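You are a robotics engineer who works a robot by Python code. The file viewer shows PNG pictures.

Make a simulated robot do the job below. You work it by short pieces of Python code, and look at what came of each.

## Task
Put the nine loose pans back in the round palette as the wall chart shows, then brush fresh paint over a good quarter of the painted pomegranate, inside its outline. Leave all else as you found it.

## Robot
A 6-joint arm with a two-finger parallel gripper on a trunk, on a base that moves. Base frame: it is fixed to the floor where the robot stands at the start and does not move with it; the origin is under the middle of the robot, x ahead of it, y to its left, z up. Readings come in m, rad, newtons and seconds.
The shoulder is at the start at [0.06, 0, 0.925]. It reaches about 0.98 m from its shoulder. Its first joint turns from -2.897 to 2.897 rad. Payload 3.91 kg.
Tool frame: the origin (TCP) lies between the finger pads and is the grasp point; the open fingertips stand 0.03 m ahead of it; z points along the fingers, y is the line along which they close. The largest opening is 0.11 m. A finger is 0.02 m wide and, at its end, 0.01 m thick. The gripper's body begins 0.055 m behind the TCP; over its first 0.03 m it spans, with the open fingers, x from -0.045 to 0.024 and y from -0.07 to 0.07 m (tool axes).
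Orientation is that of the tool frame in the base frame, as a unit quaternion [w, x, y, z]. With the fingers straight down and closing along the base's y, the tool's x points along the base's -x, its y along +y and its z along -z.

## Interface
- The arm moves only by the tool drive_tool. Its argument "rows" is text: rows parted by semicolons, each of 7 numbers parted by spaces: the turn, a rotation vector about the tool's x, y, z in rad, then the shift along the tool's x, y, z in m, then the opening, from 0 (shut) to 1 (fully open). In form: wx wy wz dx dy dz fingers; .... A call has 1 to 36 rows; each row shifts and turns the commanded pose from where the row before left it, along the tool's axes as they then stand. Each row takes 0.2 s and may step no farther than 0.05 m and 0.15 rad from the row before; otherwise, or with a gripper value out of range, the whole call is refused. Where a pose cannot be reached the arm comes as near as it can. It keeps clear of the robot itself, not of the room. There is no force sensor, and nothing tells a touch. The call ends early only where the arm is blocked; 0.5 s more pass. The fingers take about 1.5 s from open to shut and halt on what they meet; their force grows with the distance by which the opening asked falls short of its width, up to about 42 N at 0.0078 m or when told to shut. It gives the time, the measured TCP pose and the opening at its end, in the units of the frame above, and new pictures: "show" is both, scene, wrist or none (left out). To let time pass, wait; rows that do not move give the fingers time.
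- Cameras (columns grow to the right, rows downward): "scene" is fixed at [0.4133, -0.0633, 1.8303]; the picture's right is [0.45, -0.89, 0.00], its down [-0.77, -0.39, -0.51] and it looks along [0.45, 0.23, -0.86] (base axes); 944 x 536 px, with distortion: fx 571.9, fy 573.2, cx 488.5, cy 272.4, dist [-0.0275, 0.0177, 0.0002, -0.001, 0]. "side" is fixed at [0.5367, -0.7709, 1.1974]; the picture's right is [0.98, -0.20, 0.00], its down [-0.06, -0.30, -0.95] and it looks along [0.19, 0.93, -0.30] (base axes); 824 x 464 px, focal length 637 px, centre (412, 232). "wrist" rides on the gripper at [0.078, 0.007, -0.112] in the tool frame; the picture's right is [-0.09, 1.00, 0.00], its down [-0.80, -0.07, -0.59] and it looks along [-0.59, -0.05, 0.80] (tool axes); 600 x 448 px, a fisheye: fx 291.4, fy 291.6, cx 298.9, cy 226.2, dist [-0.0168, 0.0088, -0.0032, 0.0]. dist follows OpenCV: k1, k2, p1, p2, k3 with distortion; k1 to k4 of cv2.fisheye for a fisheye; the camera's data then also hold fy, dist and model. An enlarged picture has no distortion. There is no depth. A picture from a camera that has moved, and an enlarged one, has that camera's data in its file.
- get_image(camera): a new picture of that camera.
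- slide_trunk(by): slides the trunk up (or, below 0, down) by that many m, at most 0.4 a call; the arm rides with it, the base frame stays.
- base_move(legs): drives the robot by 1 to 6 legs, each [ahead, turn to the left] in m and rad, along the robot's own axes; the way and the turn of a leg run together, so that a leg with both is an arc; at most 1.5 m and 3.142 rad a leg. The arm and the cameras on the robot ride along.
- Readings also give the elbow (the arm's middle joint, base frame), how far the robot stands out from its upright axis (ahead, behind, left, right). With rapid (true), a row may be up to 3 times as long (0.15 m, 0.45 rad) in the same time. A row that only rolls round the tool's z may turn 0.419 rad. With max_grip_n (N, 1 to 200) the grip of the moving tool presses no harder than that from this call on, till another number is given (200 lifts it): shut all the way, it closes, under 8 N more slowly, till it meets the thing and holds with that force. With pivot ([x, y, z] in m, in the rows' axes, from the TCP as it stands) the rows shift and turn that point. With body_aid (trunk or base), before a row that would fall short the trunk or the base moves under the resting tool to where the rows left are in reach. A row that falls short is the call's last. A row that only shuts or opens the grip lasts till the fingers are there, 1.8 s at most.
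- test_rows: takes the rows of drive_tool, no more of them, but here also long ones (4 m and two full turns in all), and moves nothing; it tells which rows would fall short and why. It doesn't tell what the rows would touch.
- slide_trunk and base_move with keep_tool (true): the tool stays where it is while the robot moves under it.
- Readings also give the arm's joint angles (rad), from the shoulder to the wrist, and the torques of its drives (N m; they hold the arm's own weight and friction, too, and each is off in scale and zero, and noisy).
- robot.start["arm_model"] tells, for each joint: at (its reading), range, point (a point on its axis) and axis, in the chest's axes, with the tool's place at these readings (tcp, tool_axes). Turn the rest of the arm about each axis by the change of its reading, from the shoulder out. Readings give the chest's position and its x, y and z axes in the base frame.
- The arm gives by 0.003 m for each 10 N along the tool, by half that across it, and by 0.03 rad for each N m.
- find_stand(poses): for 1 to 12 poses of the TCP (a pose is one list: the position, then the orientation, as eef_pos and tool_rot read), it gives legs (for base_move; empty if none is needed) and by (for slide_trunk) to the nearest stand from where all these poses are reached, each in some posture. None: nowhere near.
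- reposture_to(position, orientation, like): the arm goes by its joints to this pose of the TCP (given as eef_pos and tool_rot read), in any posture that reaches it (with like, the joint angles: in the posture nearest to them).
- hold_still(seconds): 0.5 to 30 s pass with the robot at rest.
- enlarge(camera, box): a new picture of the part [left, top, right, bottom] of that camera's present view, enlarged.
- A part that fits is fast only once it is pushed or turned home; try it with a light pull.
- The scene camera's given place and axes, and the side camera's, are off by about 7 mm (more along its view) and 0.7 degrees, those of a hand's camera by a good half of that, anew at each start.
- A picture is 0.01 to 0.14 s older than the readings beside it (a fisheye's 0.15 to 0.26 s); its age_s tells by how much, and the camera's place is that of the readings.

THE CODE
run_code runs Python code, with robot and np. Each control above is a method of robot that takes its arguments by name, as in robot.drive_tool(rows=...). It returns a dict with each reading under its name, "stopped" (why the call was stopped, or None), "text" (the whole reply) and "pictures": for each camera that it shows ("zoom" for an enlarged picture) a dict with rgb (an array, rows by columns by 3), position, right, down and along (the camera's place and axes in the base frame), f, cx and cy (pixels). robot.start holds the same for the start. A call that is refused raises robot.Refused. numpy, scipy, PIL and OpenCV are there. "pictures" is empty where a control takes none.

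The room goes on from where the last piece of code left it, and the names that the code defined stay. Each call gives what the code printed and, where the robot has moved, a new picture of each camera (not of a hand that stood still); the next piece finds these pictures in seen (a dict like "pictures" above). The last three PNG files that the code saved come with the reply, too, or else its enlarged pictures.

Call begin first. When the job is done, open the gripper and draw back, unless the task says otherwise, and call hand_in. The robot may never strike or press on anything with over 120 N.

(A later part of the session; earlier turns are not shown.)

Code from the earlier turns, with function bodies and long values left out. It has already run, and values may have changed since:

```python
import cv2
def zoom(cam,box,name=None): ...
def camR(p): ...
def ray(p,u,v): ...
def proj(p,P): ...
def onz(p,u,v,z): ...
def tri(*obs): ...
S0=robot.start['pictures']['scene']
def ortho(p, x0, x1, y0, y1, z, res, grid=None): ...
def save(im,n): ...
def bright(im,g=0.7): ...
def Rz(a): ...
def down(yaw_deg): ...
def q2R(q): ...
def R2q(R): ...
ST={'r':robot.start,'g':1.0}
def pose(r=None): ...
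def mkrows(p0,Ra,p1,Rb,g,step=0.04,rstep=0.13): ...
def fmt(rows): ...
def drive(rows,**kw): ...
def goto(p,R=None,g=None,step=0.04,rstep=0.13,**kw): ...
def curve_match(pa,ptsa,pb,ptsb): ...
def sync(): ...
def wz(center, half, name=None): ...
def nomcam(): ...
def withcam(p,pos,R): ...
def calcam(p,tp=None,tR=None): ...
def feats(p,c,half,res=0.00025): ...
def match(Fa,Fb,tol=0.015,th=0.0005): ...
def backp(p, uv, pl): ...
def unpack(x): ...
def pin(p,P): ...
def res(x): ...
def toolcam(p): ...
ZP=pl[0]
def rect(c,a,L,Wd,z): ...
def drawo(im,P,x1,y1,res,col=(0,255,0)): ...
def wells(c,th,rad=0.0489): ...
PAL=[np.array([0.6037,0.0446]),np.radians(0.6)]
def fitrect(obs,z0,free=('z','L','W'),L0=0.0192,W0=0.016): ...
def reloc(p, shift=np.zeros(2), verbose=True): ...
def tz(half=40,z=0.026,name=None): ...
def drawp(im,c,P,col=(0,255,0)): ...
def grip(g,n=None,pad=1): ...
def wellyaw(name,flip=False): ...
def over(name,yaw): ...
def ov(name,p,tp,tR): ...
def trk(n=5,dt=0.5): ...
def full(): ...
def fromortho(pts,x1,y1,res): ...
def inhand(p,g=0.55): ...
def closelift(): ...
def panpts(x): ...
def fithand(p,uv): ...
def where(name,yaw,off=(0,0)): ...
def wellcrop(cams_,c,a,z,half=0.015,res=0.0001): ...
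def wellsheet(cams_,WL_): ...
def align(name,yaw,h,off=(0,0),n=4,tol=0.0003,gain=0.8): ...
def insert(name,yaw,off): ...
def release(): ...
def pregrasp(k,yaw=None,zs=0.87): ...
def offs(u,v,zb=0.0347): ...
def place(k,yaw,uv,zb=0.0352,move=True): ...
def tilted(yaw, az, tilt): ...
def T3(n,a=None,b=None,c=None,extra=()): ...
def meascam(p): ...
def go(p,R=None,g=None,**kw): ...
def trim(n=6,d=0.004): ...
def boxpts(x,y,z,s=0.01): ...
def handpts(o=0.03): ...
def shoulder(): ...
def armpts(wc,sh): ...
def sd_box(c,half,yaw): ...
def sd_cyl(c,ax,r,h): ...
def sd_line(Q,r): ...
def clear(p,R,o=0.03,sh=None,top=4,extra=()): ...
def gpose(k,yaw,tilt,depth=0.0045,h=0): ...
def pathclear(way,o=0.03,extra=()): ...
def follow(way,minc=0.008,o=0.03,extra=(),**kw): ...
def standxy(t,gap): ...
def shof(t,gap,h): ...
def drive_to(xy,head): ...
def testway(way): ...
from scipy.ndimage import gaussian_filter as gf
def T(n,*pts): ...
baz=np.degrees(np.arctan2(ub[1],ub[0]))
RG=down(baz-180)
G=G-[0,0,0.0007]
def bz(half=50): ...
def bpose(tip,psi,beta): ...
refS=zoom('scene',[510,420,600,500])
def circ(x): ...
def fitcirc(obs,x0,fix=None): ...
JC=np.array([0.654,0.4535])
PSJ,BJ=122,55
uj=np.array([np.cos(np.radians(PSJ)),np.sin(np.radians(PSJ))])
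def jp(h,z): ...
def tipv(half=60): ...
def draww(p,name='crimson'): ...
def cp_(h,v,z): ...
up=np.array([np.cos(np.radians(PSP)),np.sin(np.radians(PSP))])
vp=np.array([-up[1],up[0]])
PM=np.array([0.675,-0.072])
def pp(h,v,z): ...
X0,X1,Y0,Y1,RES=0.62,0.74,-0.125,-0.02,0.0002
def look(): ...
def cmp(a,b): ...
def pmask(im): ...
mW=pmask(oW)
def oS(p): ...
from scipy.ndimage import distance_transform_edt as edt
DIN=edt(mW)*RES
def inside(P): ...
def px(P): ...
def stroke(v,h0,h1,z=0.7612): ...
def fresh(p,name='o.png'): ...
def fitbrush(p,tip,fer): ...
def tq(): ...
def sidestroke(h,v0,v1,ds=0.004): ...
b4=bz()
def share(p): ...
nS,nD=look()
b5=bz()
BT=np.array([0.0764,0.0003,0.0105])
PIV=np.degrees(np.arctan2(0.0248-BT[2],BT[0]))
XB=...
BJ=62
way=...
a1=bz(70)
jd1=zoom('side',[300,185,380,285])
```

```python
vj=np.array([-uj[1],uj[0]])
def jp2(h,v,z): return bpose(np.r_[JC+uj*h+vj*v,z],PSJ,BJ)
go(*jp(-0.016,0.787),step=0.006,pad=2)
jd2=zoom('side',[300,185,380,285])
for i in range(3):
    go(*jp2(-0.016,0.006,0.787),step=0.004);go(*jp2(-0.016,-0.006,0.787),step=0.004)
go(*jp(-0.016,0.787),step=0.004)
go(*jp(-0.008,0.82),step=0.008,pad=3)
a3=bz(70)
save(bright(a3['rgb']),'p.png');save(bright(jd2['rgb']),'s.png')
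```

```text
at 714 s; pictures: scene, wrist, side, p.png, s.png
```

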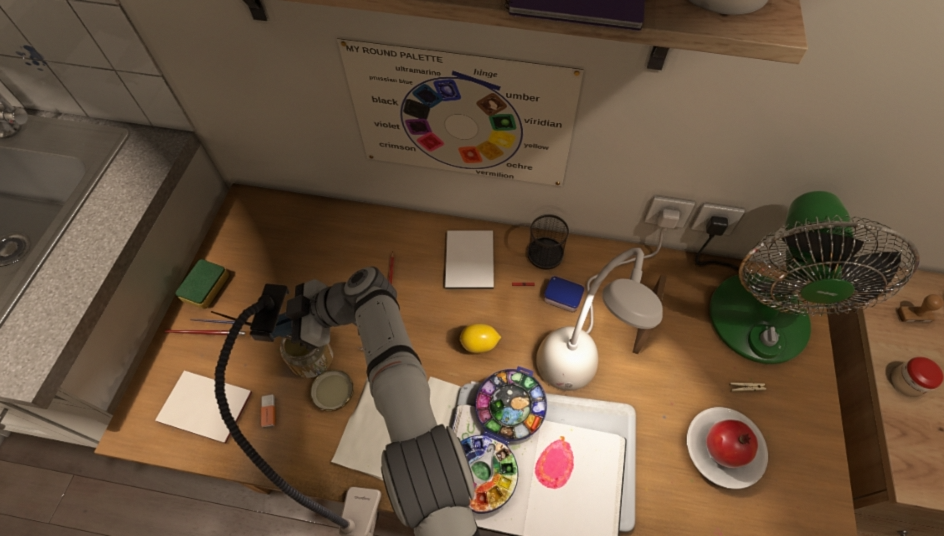

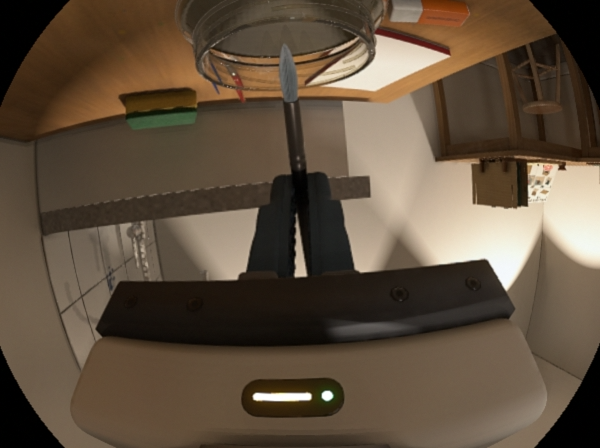

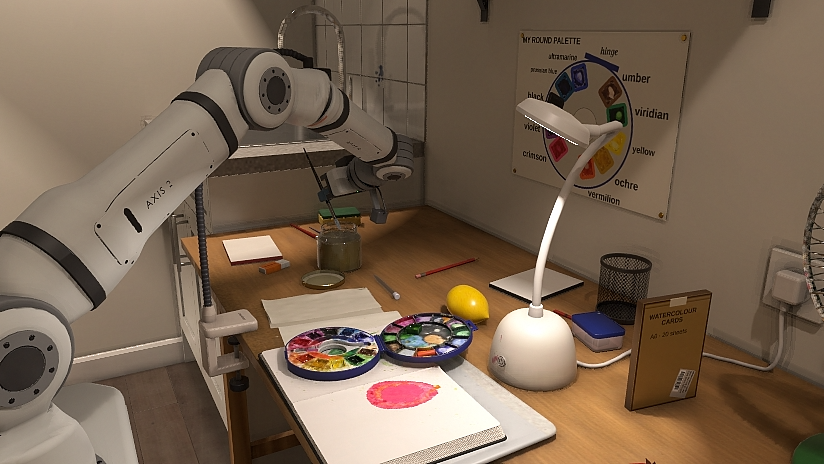

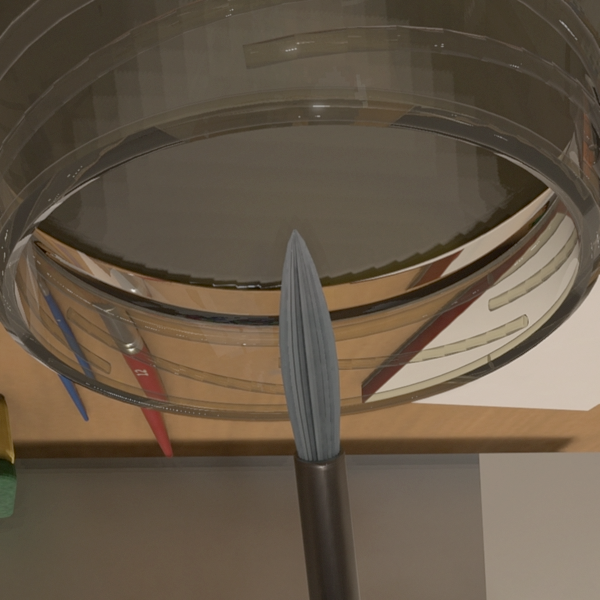

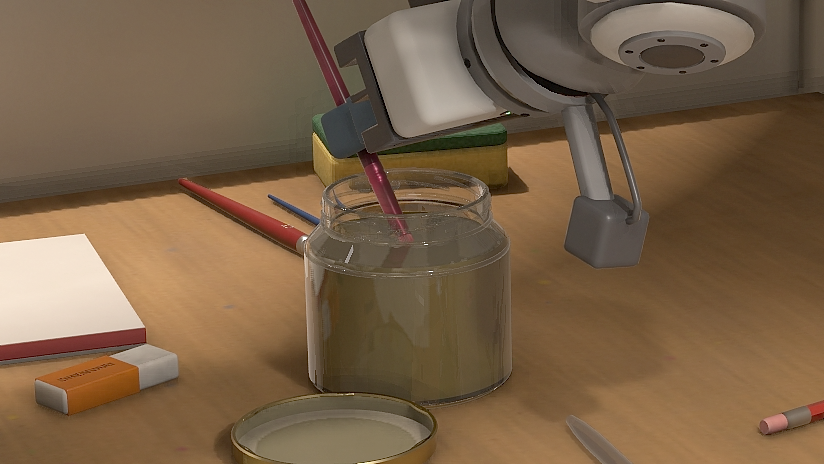

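```python
way=[jp(-0.005,0.835),jp(-0.02,0.85),bpose([0.67,0.39,0.86],122,BJ),bpose([0.67,0.30,0.855],122,BJ),bpose([0.61,0.16,0.85],120,50),([0.59,-0.02,0.88],down(115)),([0.60,-0.10,0.88],down(10)),([0.63,-0.11,0.87],RG),(G+[0,0,0.05],RG)]
print(testway(way))
follow(way,o=0.007,extra=XB,step=0.025,minc=0.01)
go(ST['cp'],pad=2)
s=zoom('side',[360,300,520,450]);save(s['rgb'],'s.png')
for a in (0,6,8,10,12,14):
    P=ST['cp']+RG@(np.array([0,0,0.0250])-0.1124*np.array([np.cos(np.radians(a)),0,-np.sin(np.radians(a))]));print(a,proj(s,P))
```

```text
every row is in reach
clear [(0.011, 'brush', 'jar'), (0.026, 'brush', 'jar'), (0.041, 'brush', 'jar'), (0.052, 'brush', 'jar'), (0.1, 'finger', 'jar'), (0.095, 'brush', 'goose'), (0.107, 'brush', 'lampbase'), (0.104, 'wrist', 'lamphead'), (0.049, 'wrist', 'lamphead')]
0 [[539.3142 380.3067]]
6 [[537.3714 409.8315]]
8 [[536.3863 419.0629]]
10 [[535.237  427.9652]]
12 [[533.9269 436.5257]]
14 [[532.4595 444.7325]]
at 729 s; pictures: scene, wrist, side, s.png
```

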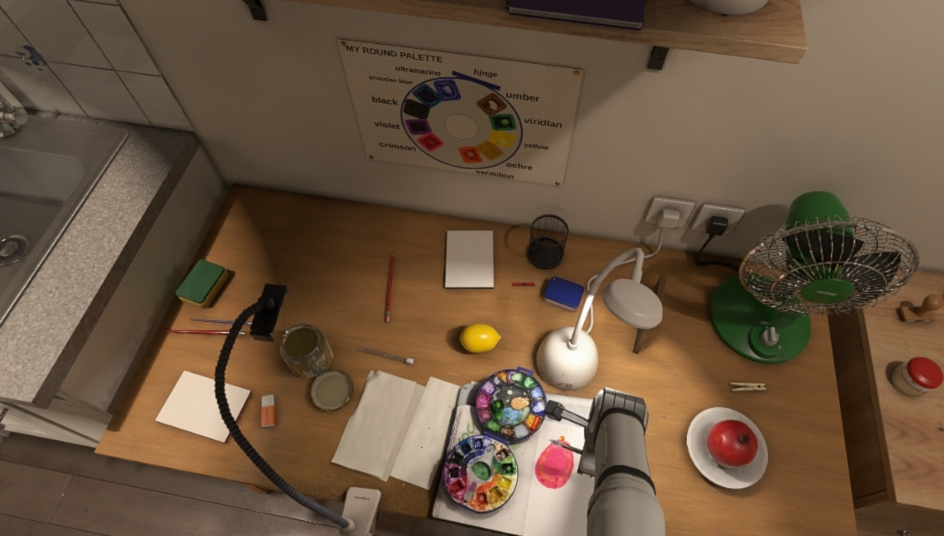

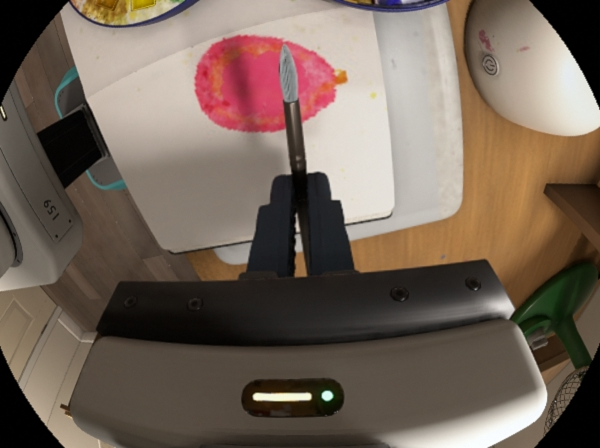

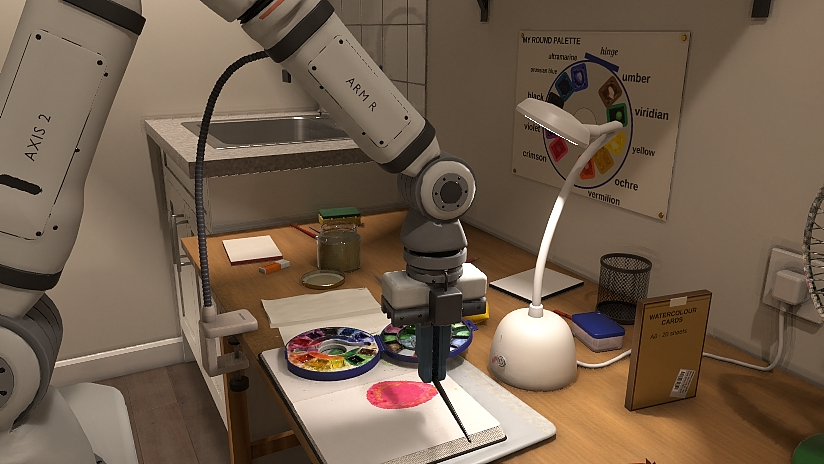

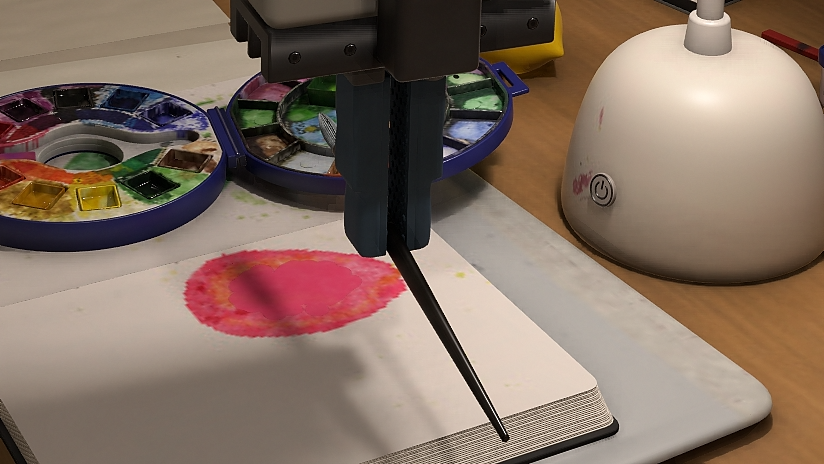

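```python
RP=tilted(baz-180,baz-180,9)
gp=np.r_[G[:2],0]-RP@[0,0,0.0248];gp[2]=0.7920
follow([(gp+[0,0,0.03],RP)],o=0.007,extra=XB,step=0.02,minc=0.02)
go(gp+[0,0,0.006],step=0.008,pad=2);print(ST['r']['joint torques'])
go(gp+[0,0,0.002],step=0.002,pad=2);print(ST['r']['joint torques'])
go(gp,step=0.001,pad=2);print(ST['r']['joint torques'])
s1=zoom('side',[370,360,500,464])
print(grip(0.10,pad=4))
ST['r']=robot.hold_still(seconds=1.0)
print(grip(0.2,pad=3))
s2=zoom('side',[370,360,500,464])
go(gp+[0,0,0.012],step=0.004);go(gp+[0,0,0.05],step=0.02,pad=2)
save(np.vstack([s1['rgb'],s2['rgb']]),'s.png')
```

```text
clear [(0.049, 'wrist', 'lamphead')]
[0.04, -17.08, 0.28, -5.28, 0.0, 0.04, -0.11]
[-0.13, -17.06, 0.68, -4.76, -0.03, 0.01, -0.07]
[-0.66, -15.82, 0.18, -4.25, 0.06, 0.08, -0.09]
0.0116
0.0222
at 740 s; pictures: scene, wrist, side, s.png
```

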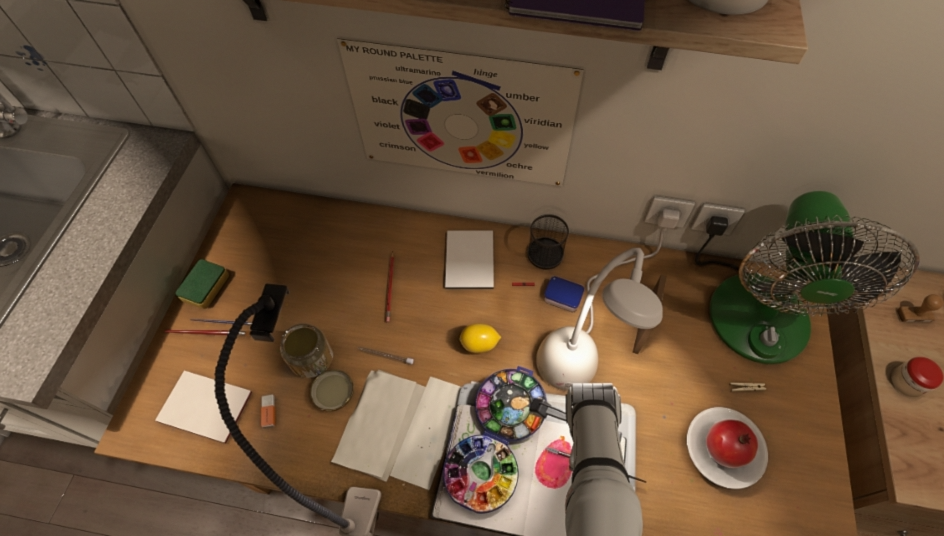

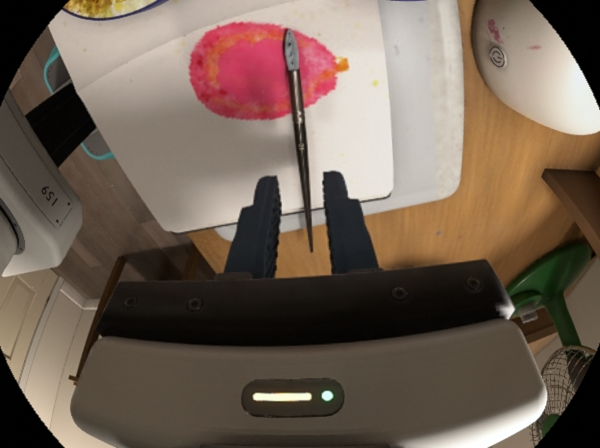

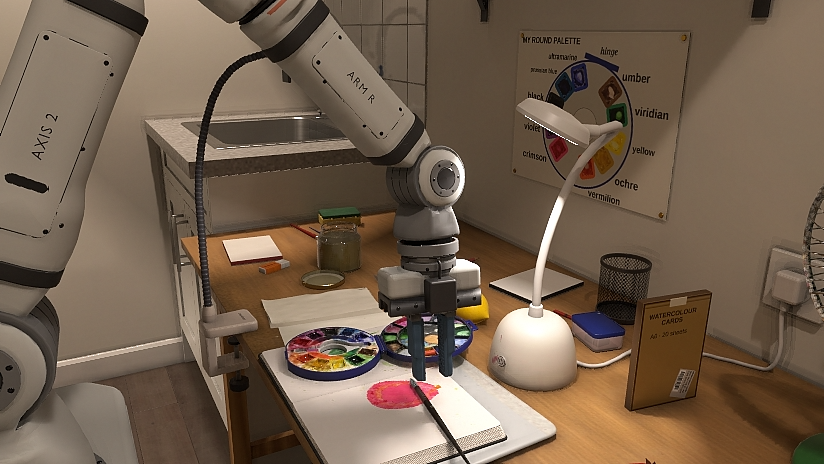

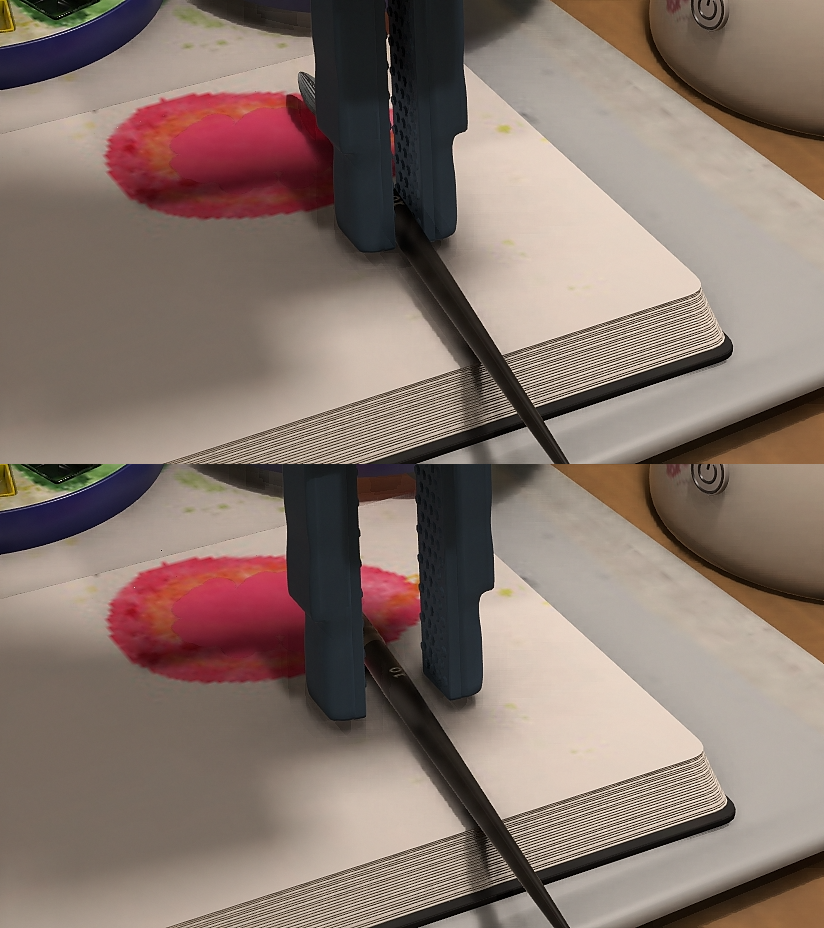

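```python
follow([([0.65,-0.11,0.87],RG),([0.603,0.035,0.87],down(15))],o=0.05,minc=0.02)
print(grip(1,200,pad=2))
pz=wz(np.r_[PAL[0],ZP],100);tp,tR=reloc(pz)
o1=bright(ortho(calcam(pz,tp,tR),0.53,0.68,-0.03,0.12,ZP,0.00025))
follow([([0.60,-0.08,1.0],down(15)),([0.52,-0.36,1.10],down(0))],o=0.11,minc=0.03)
ST['r']=robot.hold_still(seconds=5)
S9=robot.get_image(camera='scene')['pictures']['scene']
d=np.abs(gf(S9['rgb'].astype(float)-S0['rgb'].astype(float),(0.7,0.7,0))).max(2)
save(np.clip(d*4,0,255).astype(np.uint8),'d.png')
zc=zoom('scene',[360,55,570,185]);zp9=zoom('scene',[430,360,660,525])
save(np.hstack([o1,cv2.resize(bright(zc['rgb']),(int(600*944/536),600))]),'o.png');save(zp9['rgb'],'z.png')
print(ST['r']['text'])
```

```text
clear [(0.048, 'wrist', 'lamphead'), (0.085, 'wrist', 'lamphead')]
0.1098
reloc n 6425 rms 0.25 d [-0.7   2.37 -0.85 -1.3   1.31 -7.29]
clear [(0.132, 'body', 'lamphead'), (0.139, 'body', 'lamphead')]
Traceback (most recent call last):
  File "code83", line 12, in <module>
    save(np.hstack([o1,cv2.resize(bright(zc['rgb']),(int(600*944/536),600))]),'o.png');save(zp9['rgb'],'z.png')
         ~~~~~~~~~^^^^^^^^^^^^^^^^^^^^^^^^^^^^^^^^^^^^^^^^^^^^^^^^^^^^^^^^^^^
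ValueError: all the input array dimensions except for the concatenation axis must match exactly, but along dimension 0, the array at index 0 has size 601 and the array at index 1 has size 600
at 754 s; pictures: scene, wrist, side, d.png
```

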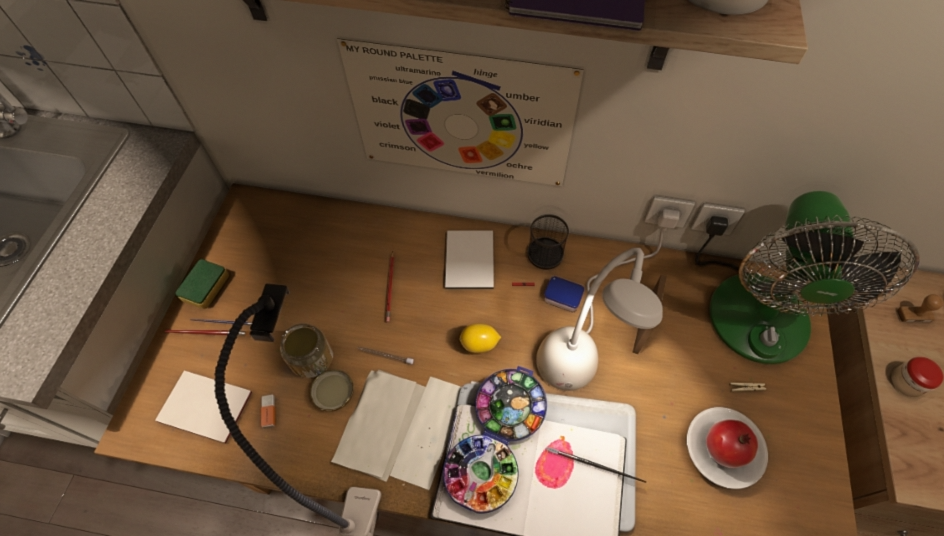

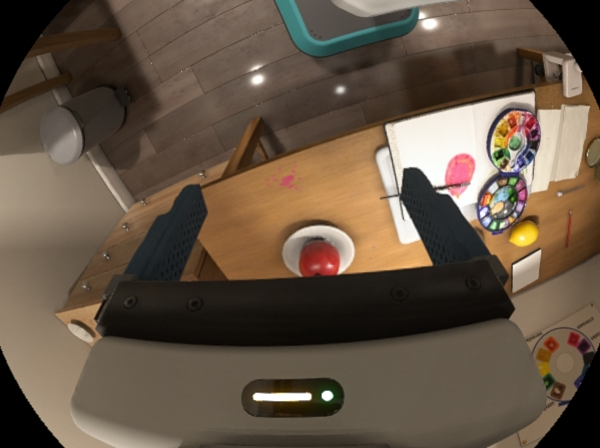

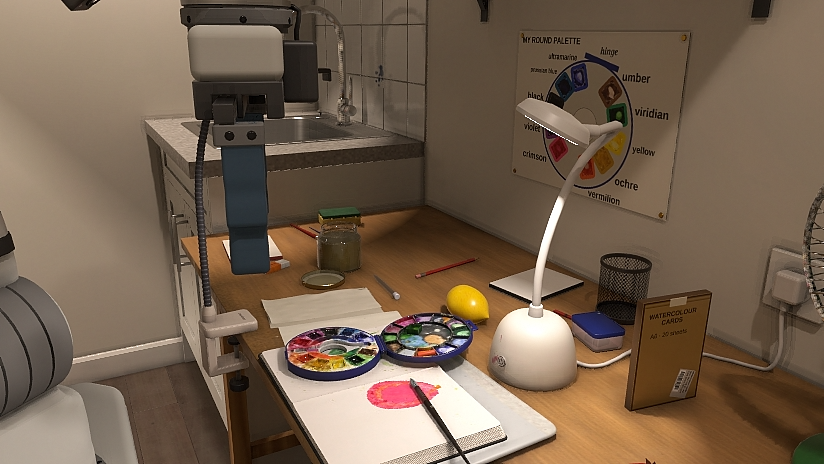

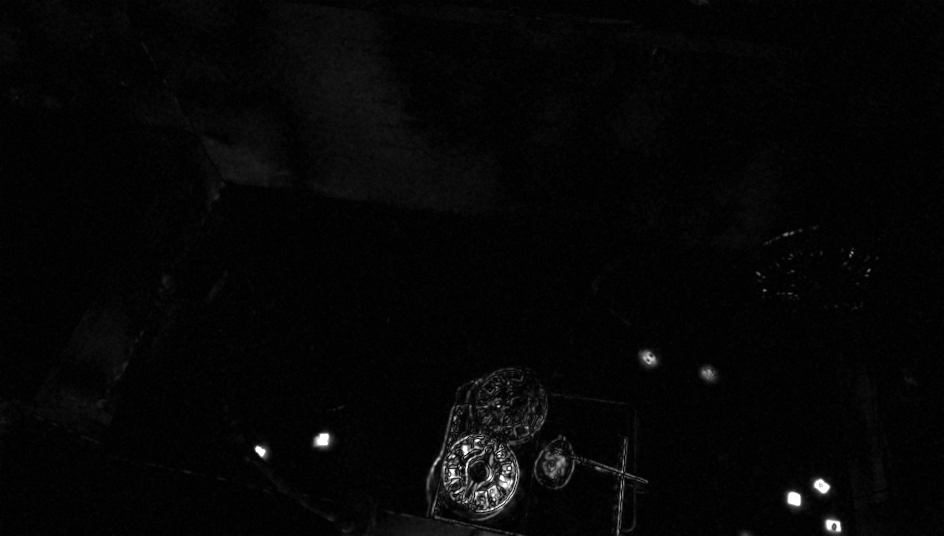

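```python
save(np.hstack([o1[:600],cv2.resize(bright(zc['rgb']),(int(600*944/536),600))]),'o.png');save(zp9['rgb'],'z.png')
print(ST['r']['text'])
```

```text
time: 754.1
eef_pos: [0.5201, -0.3607, 1.0981]
tool_rot: [-0.002, -0.004, 1.0, -0.002]
opening: 0.1098
joint angles: [0.883, -0.278, 0.0, 1.995, -0.002, 1.426, -0.602]
joint torques: [0.37, -4.7, 0.26, -7.71, 0.0, -0.07, -0.14]
elbow: [0.2119, -0.151, 1.3207]
trunk travel left (down, up): [-0.35, 0.26]
robot x, y, heading: [0.2157, -0.2112, 0.29]
stands out: [0.304, 0.26, 0.263, 0.301]
chest position: [0.216, -0.2116, 0.9245]
chest axes: [[0.9583, 0.2858, 0.0], [-0.2858, 0.9583, 0.0], [0.0, 0.0, 1.0]]
at 754 s; pictures: o.png, z.png
```

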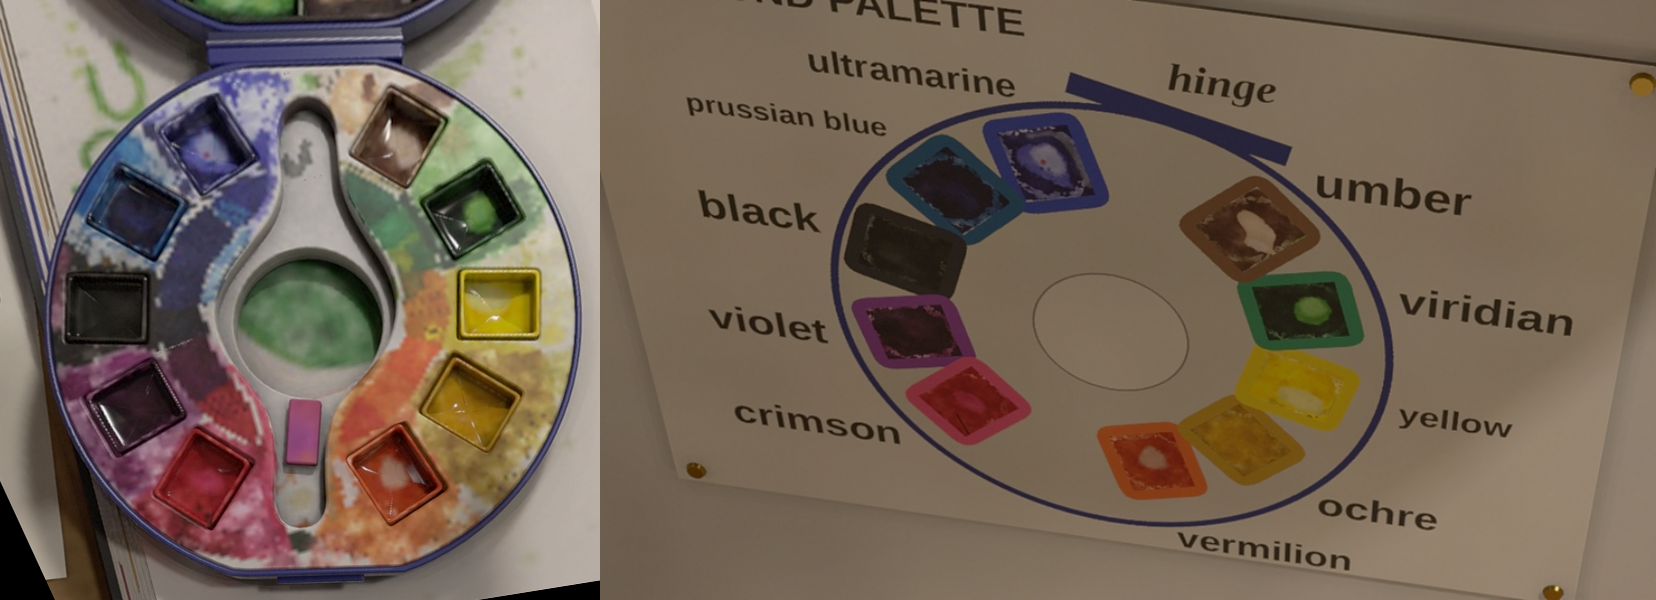

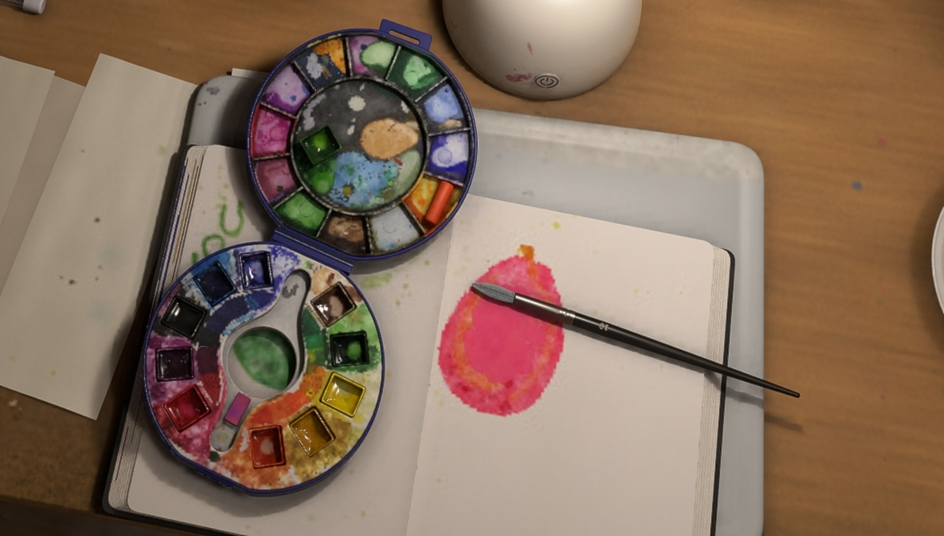

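Request:
hand_in()

```text
Handed in.
```

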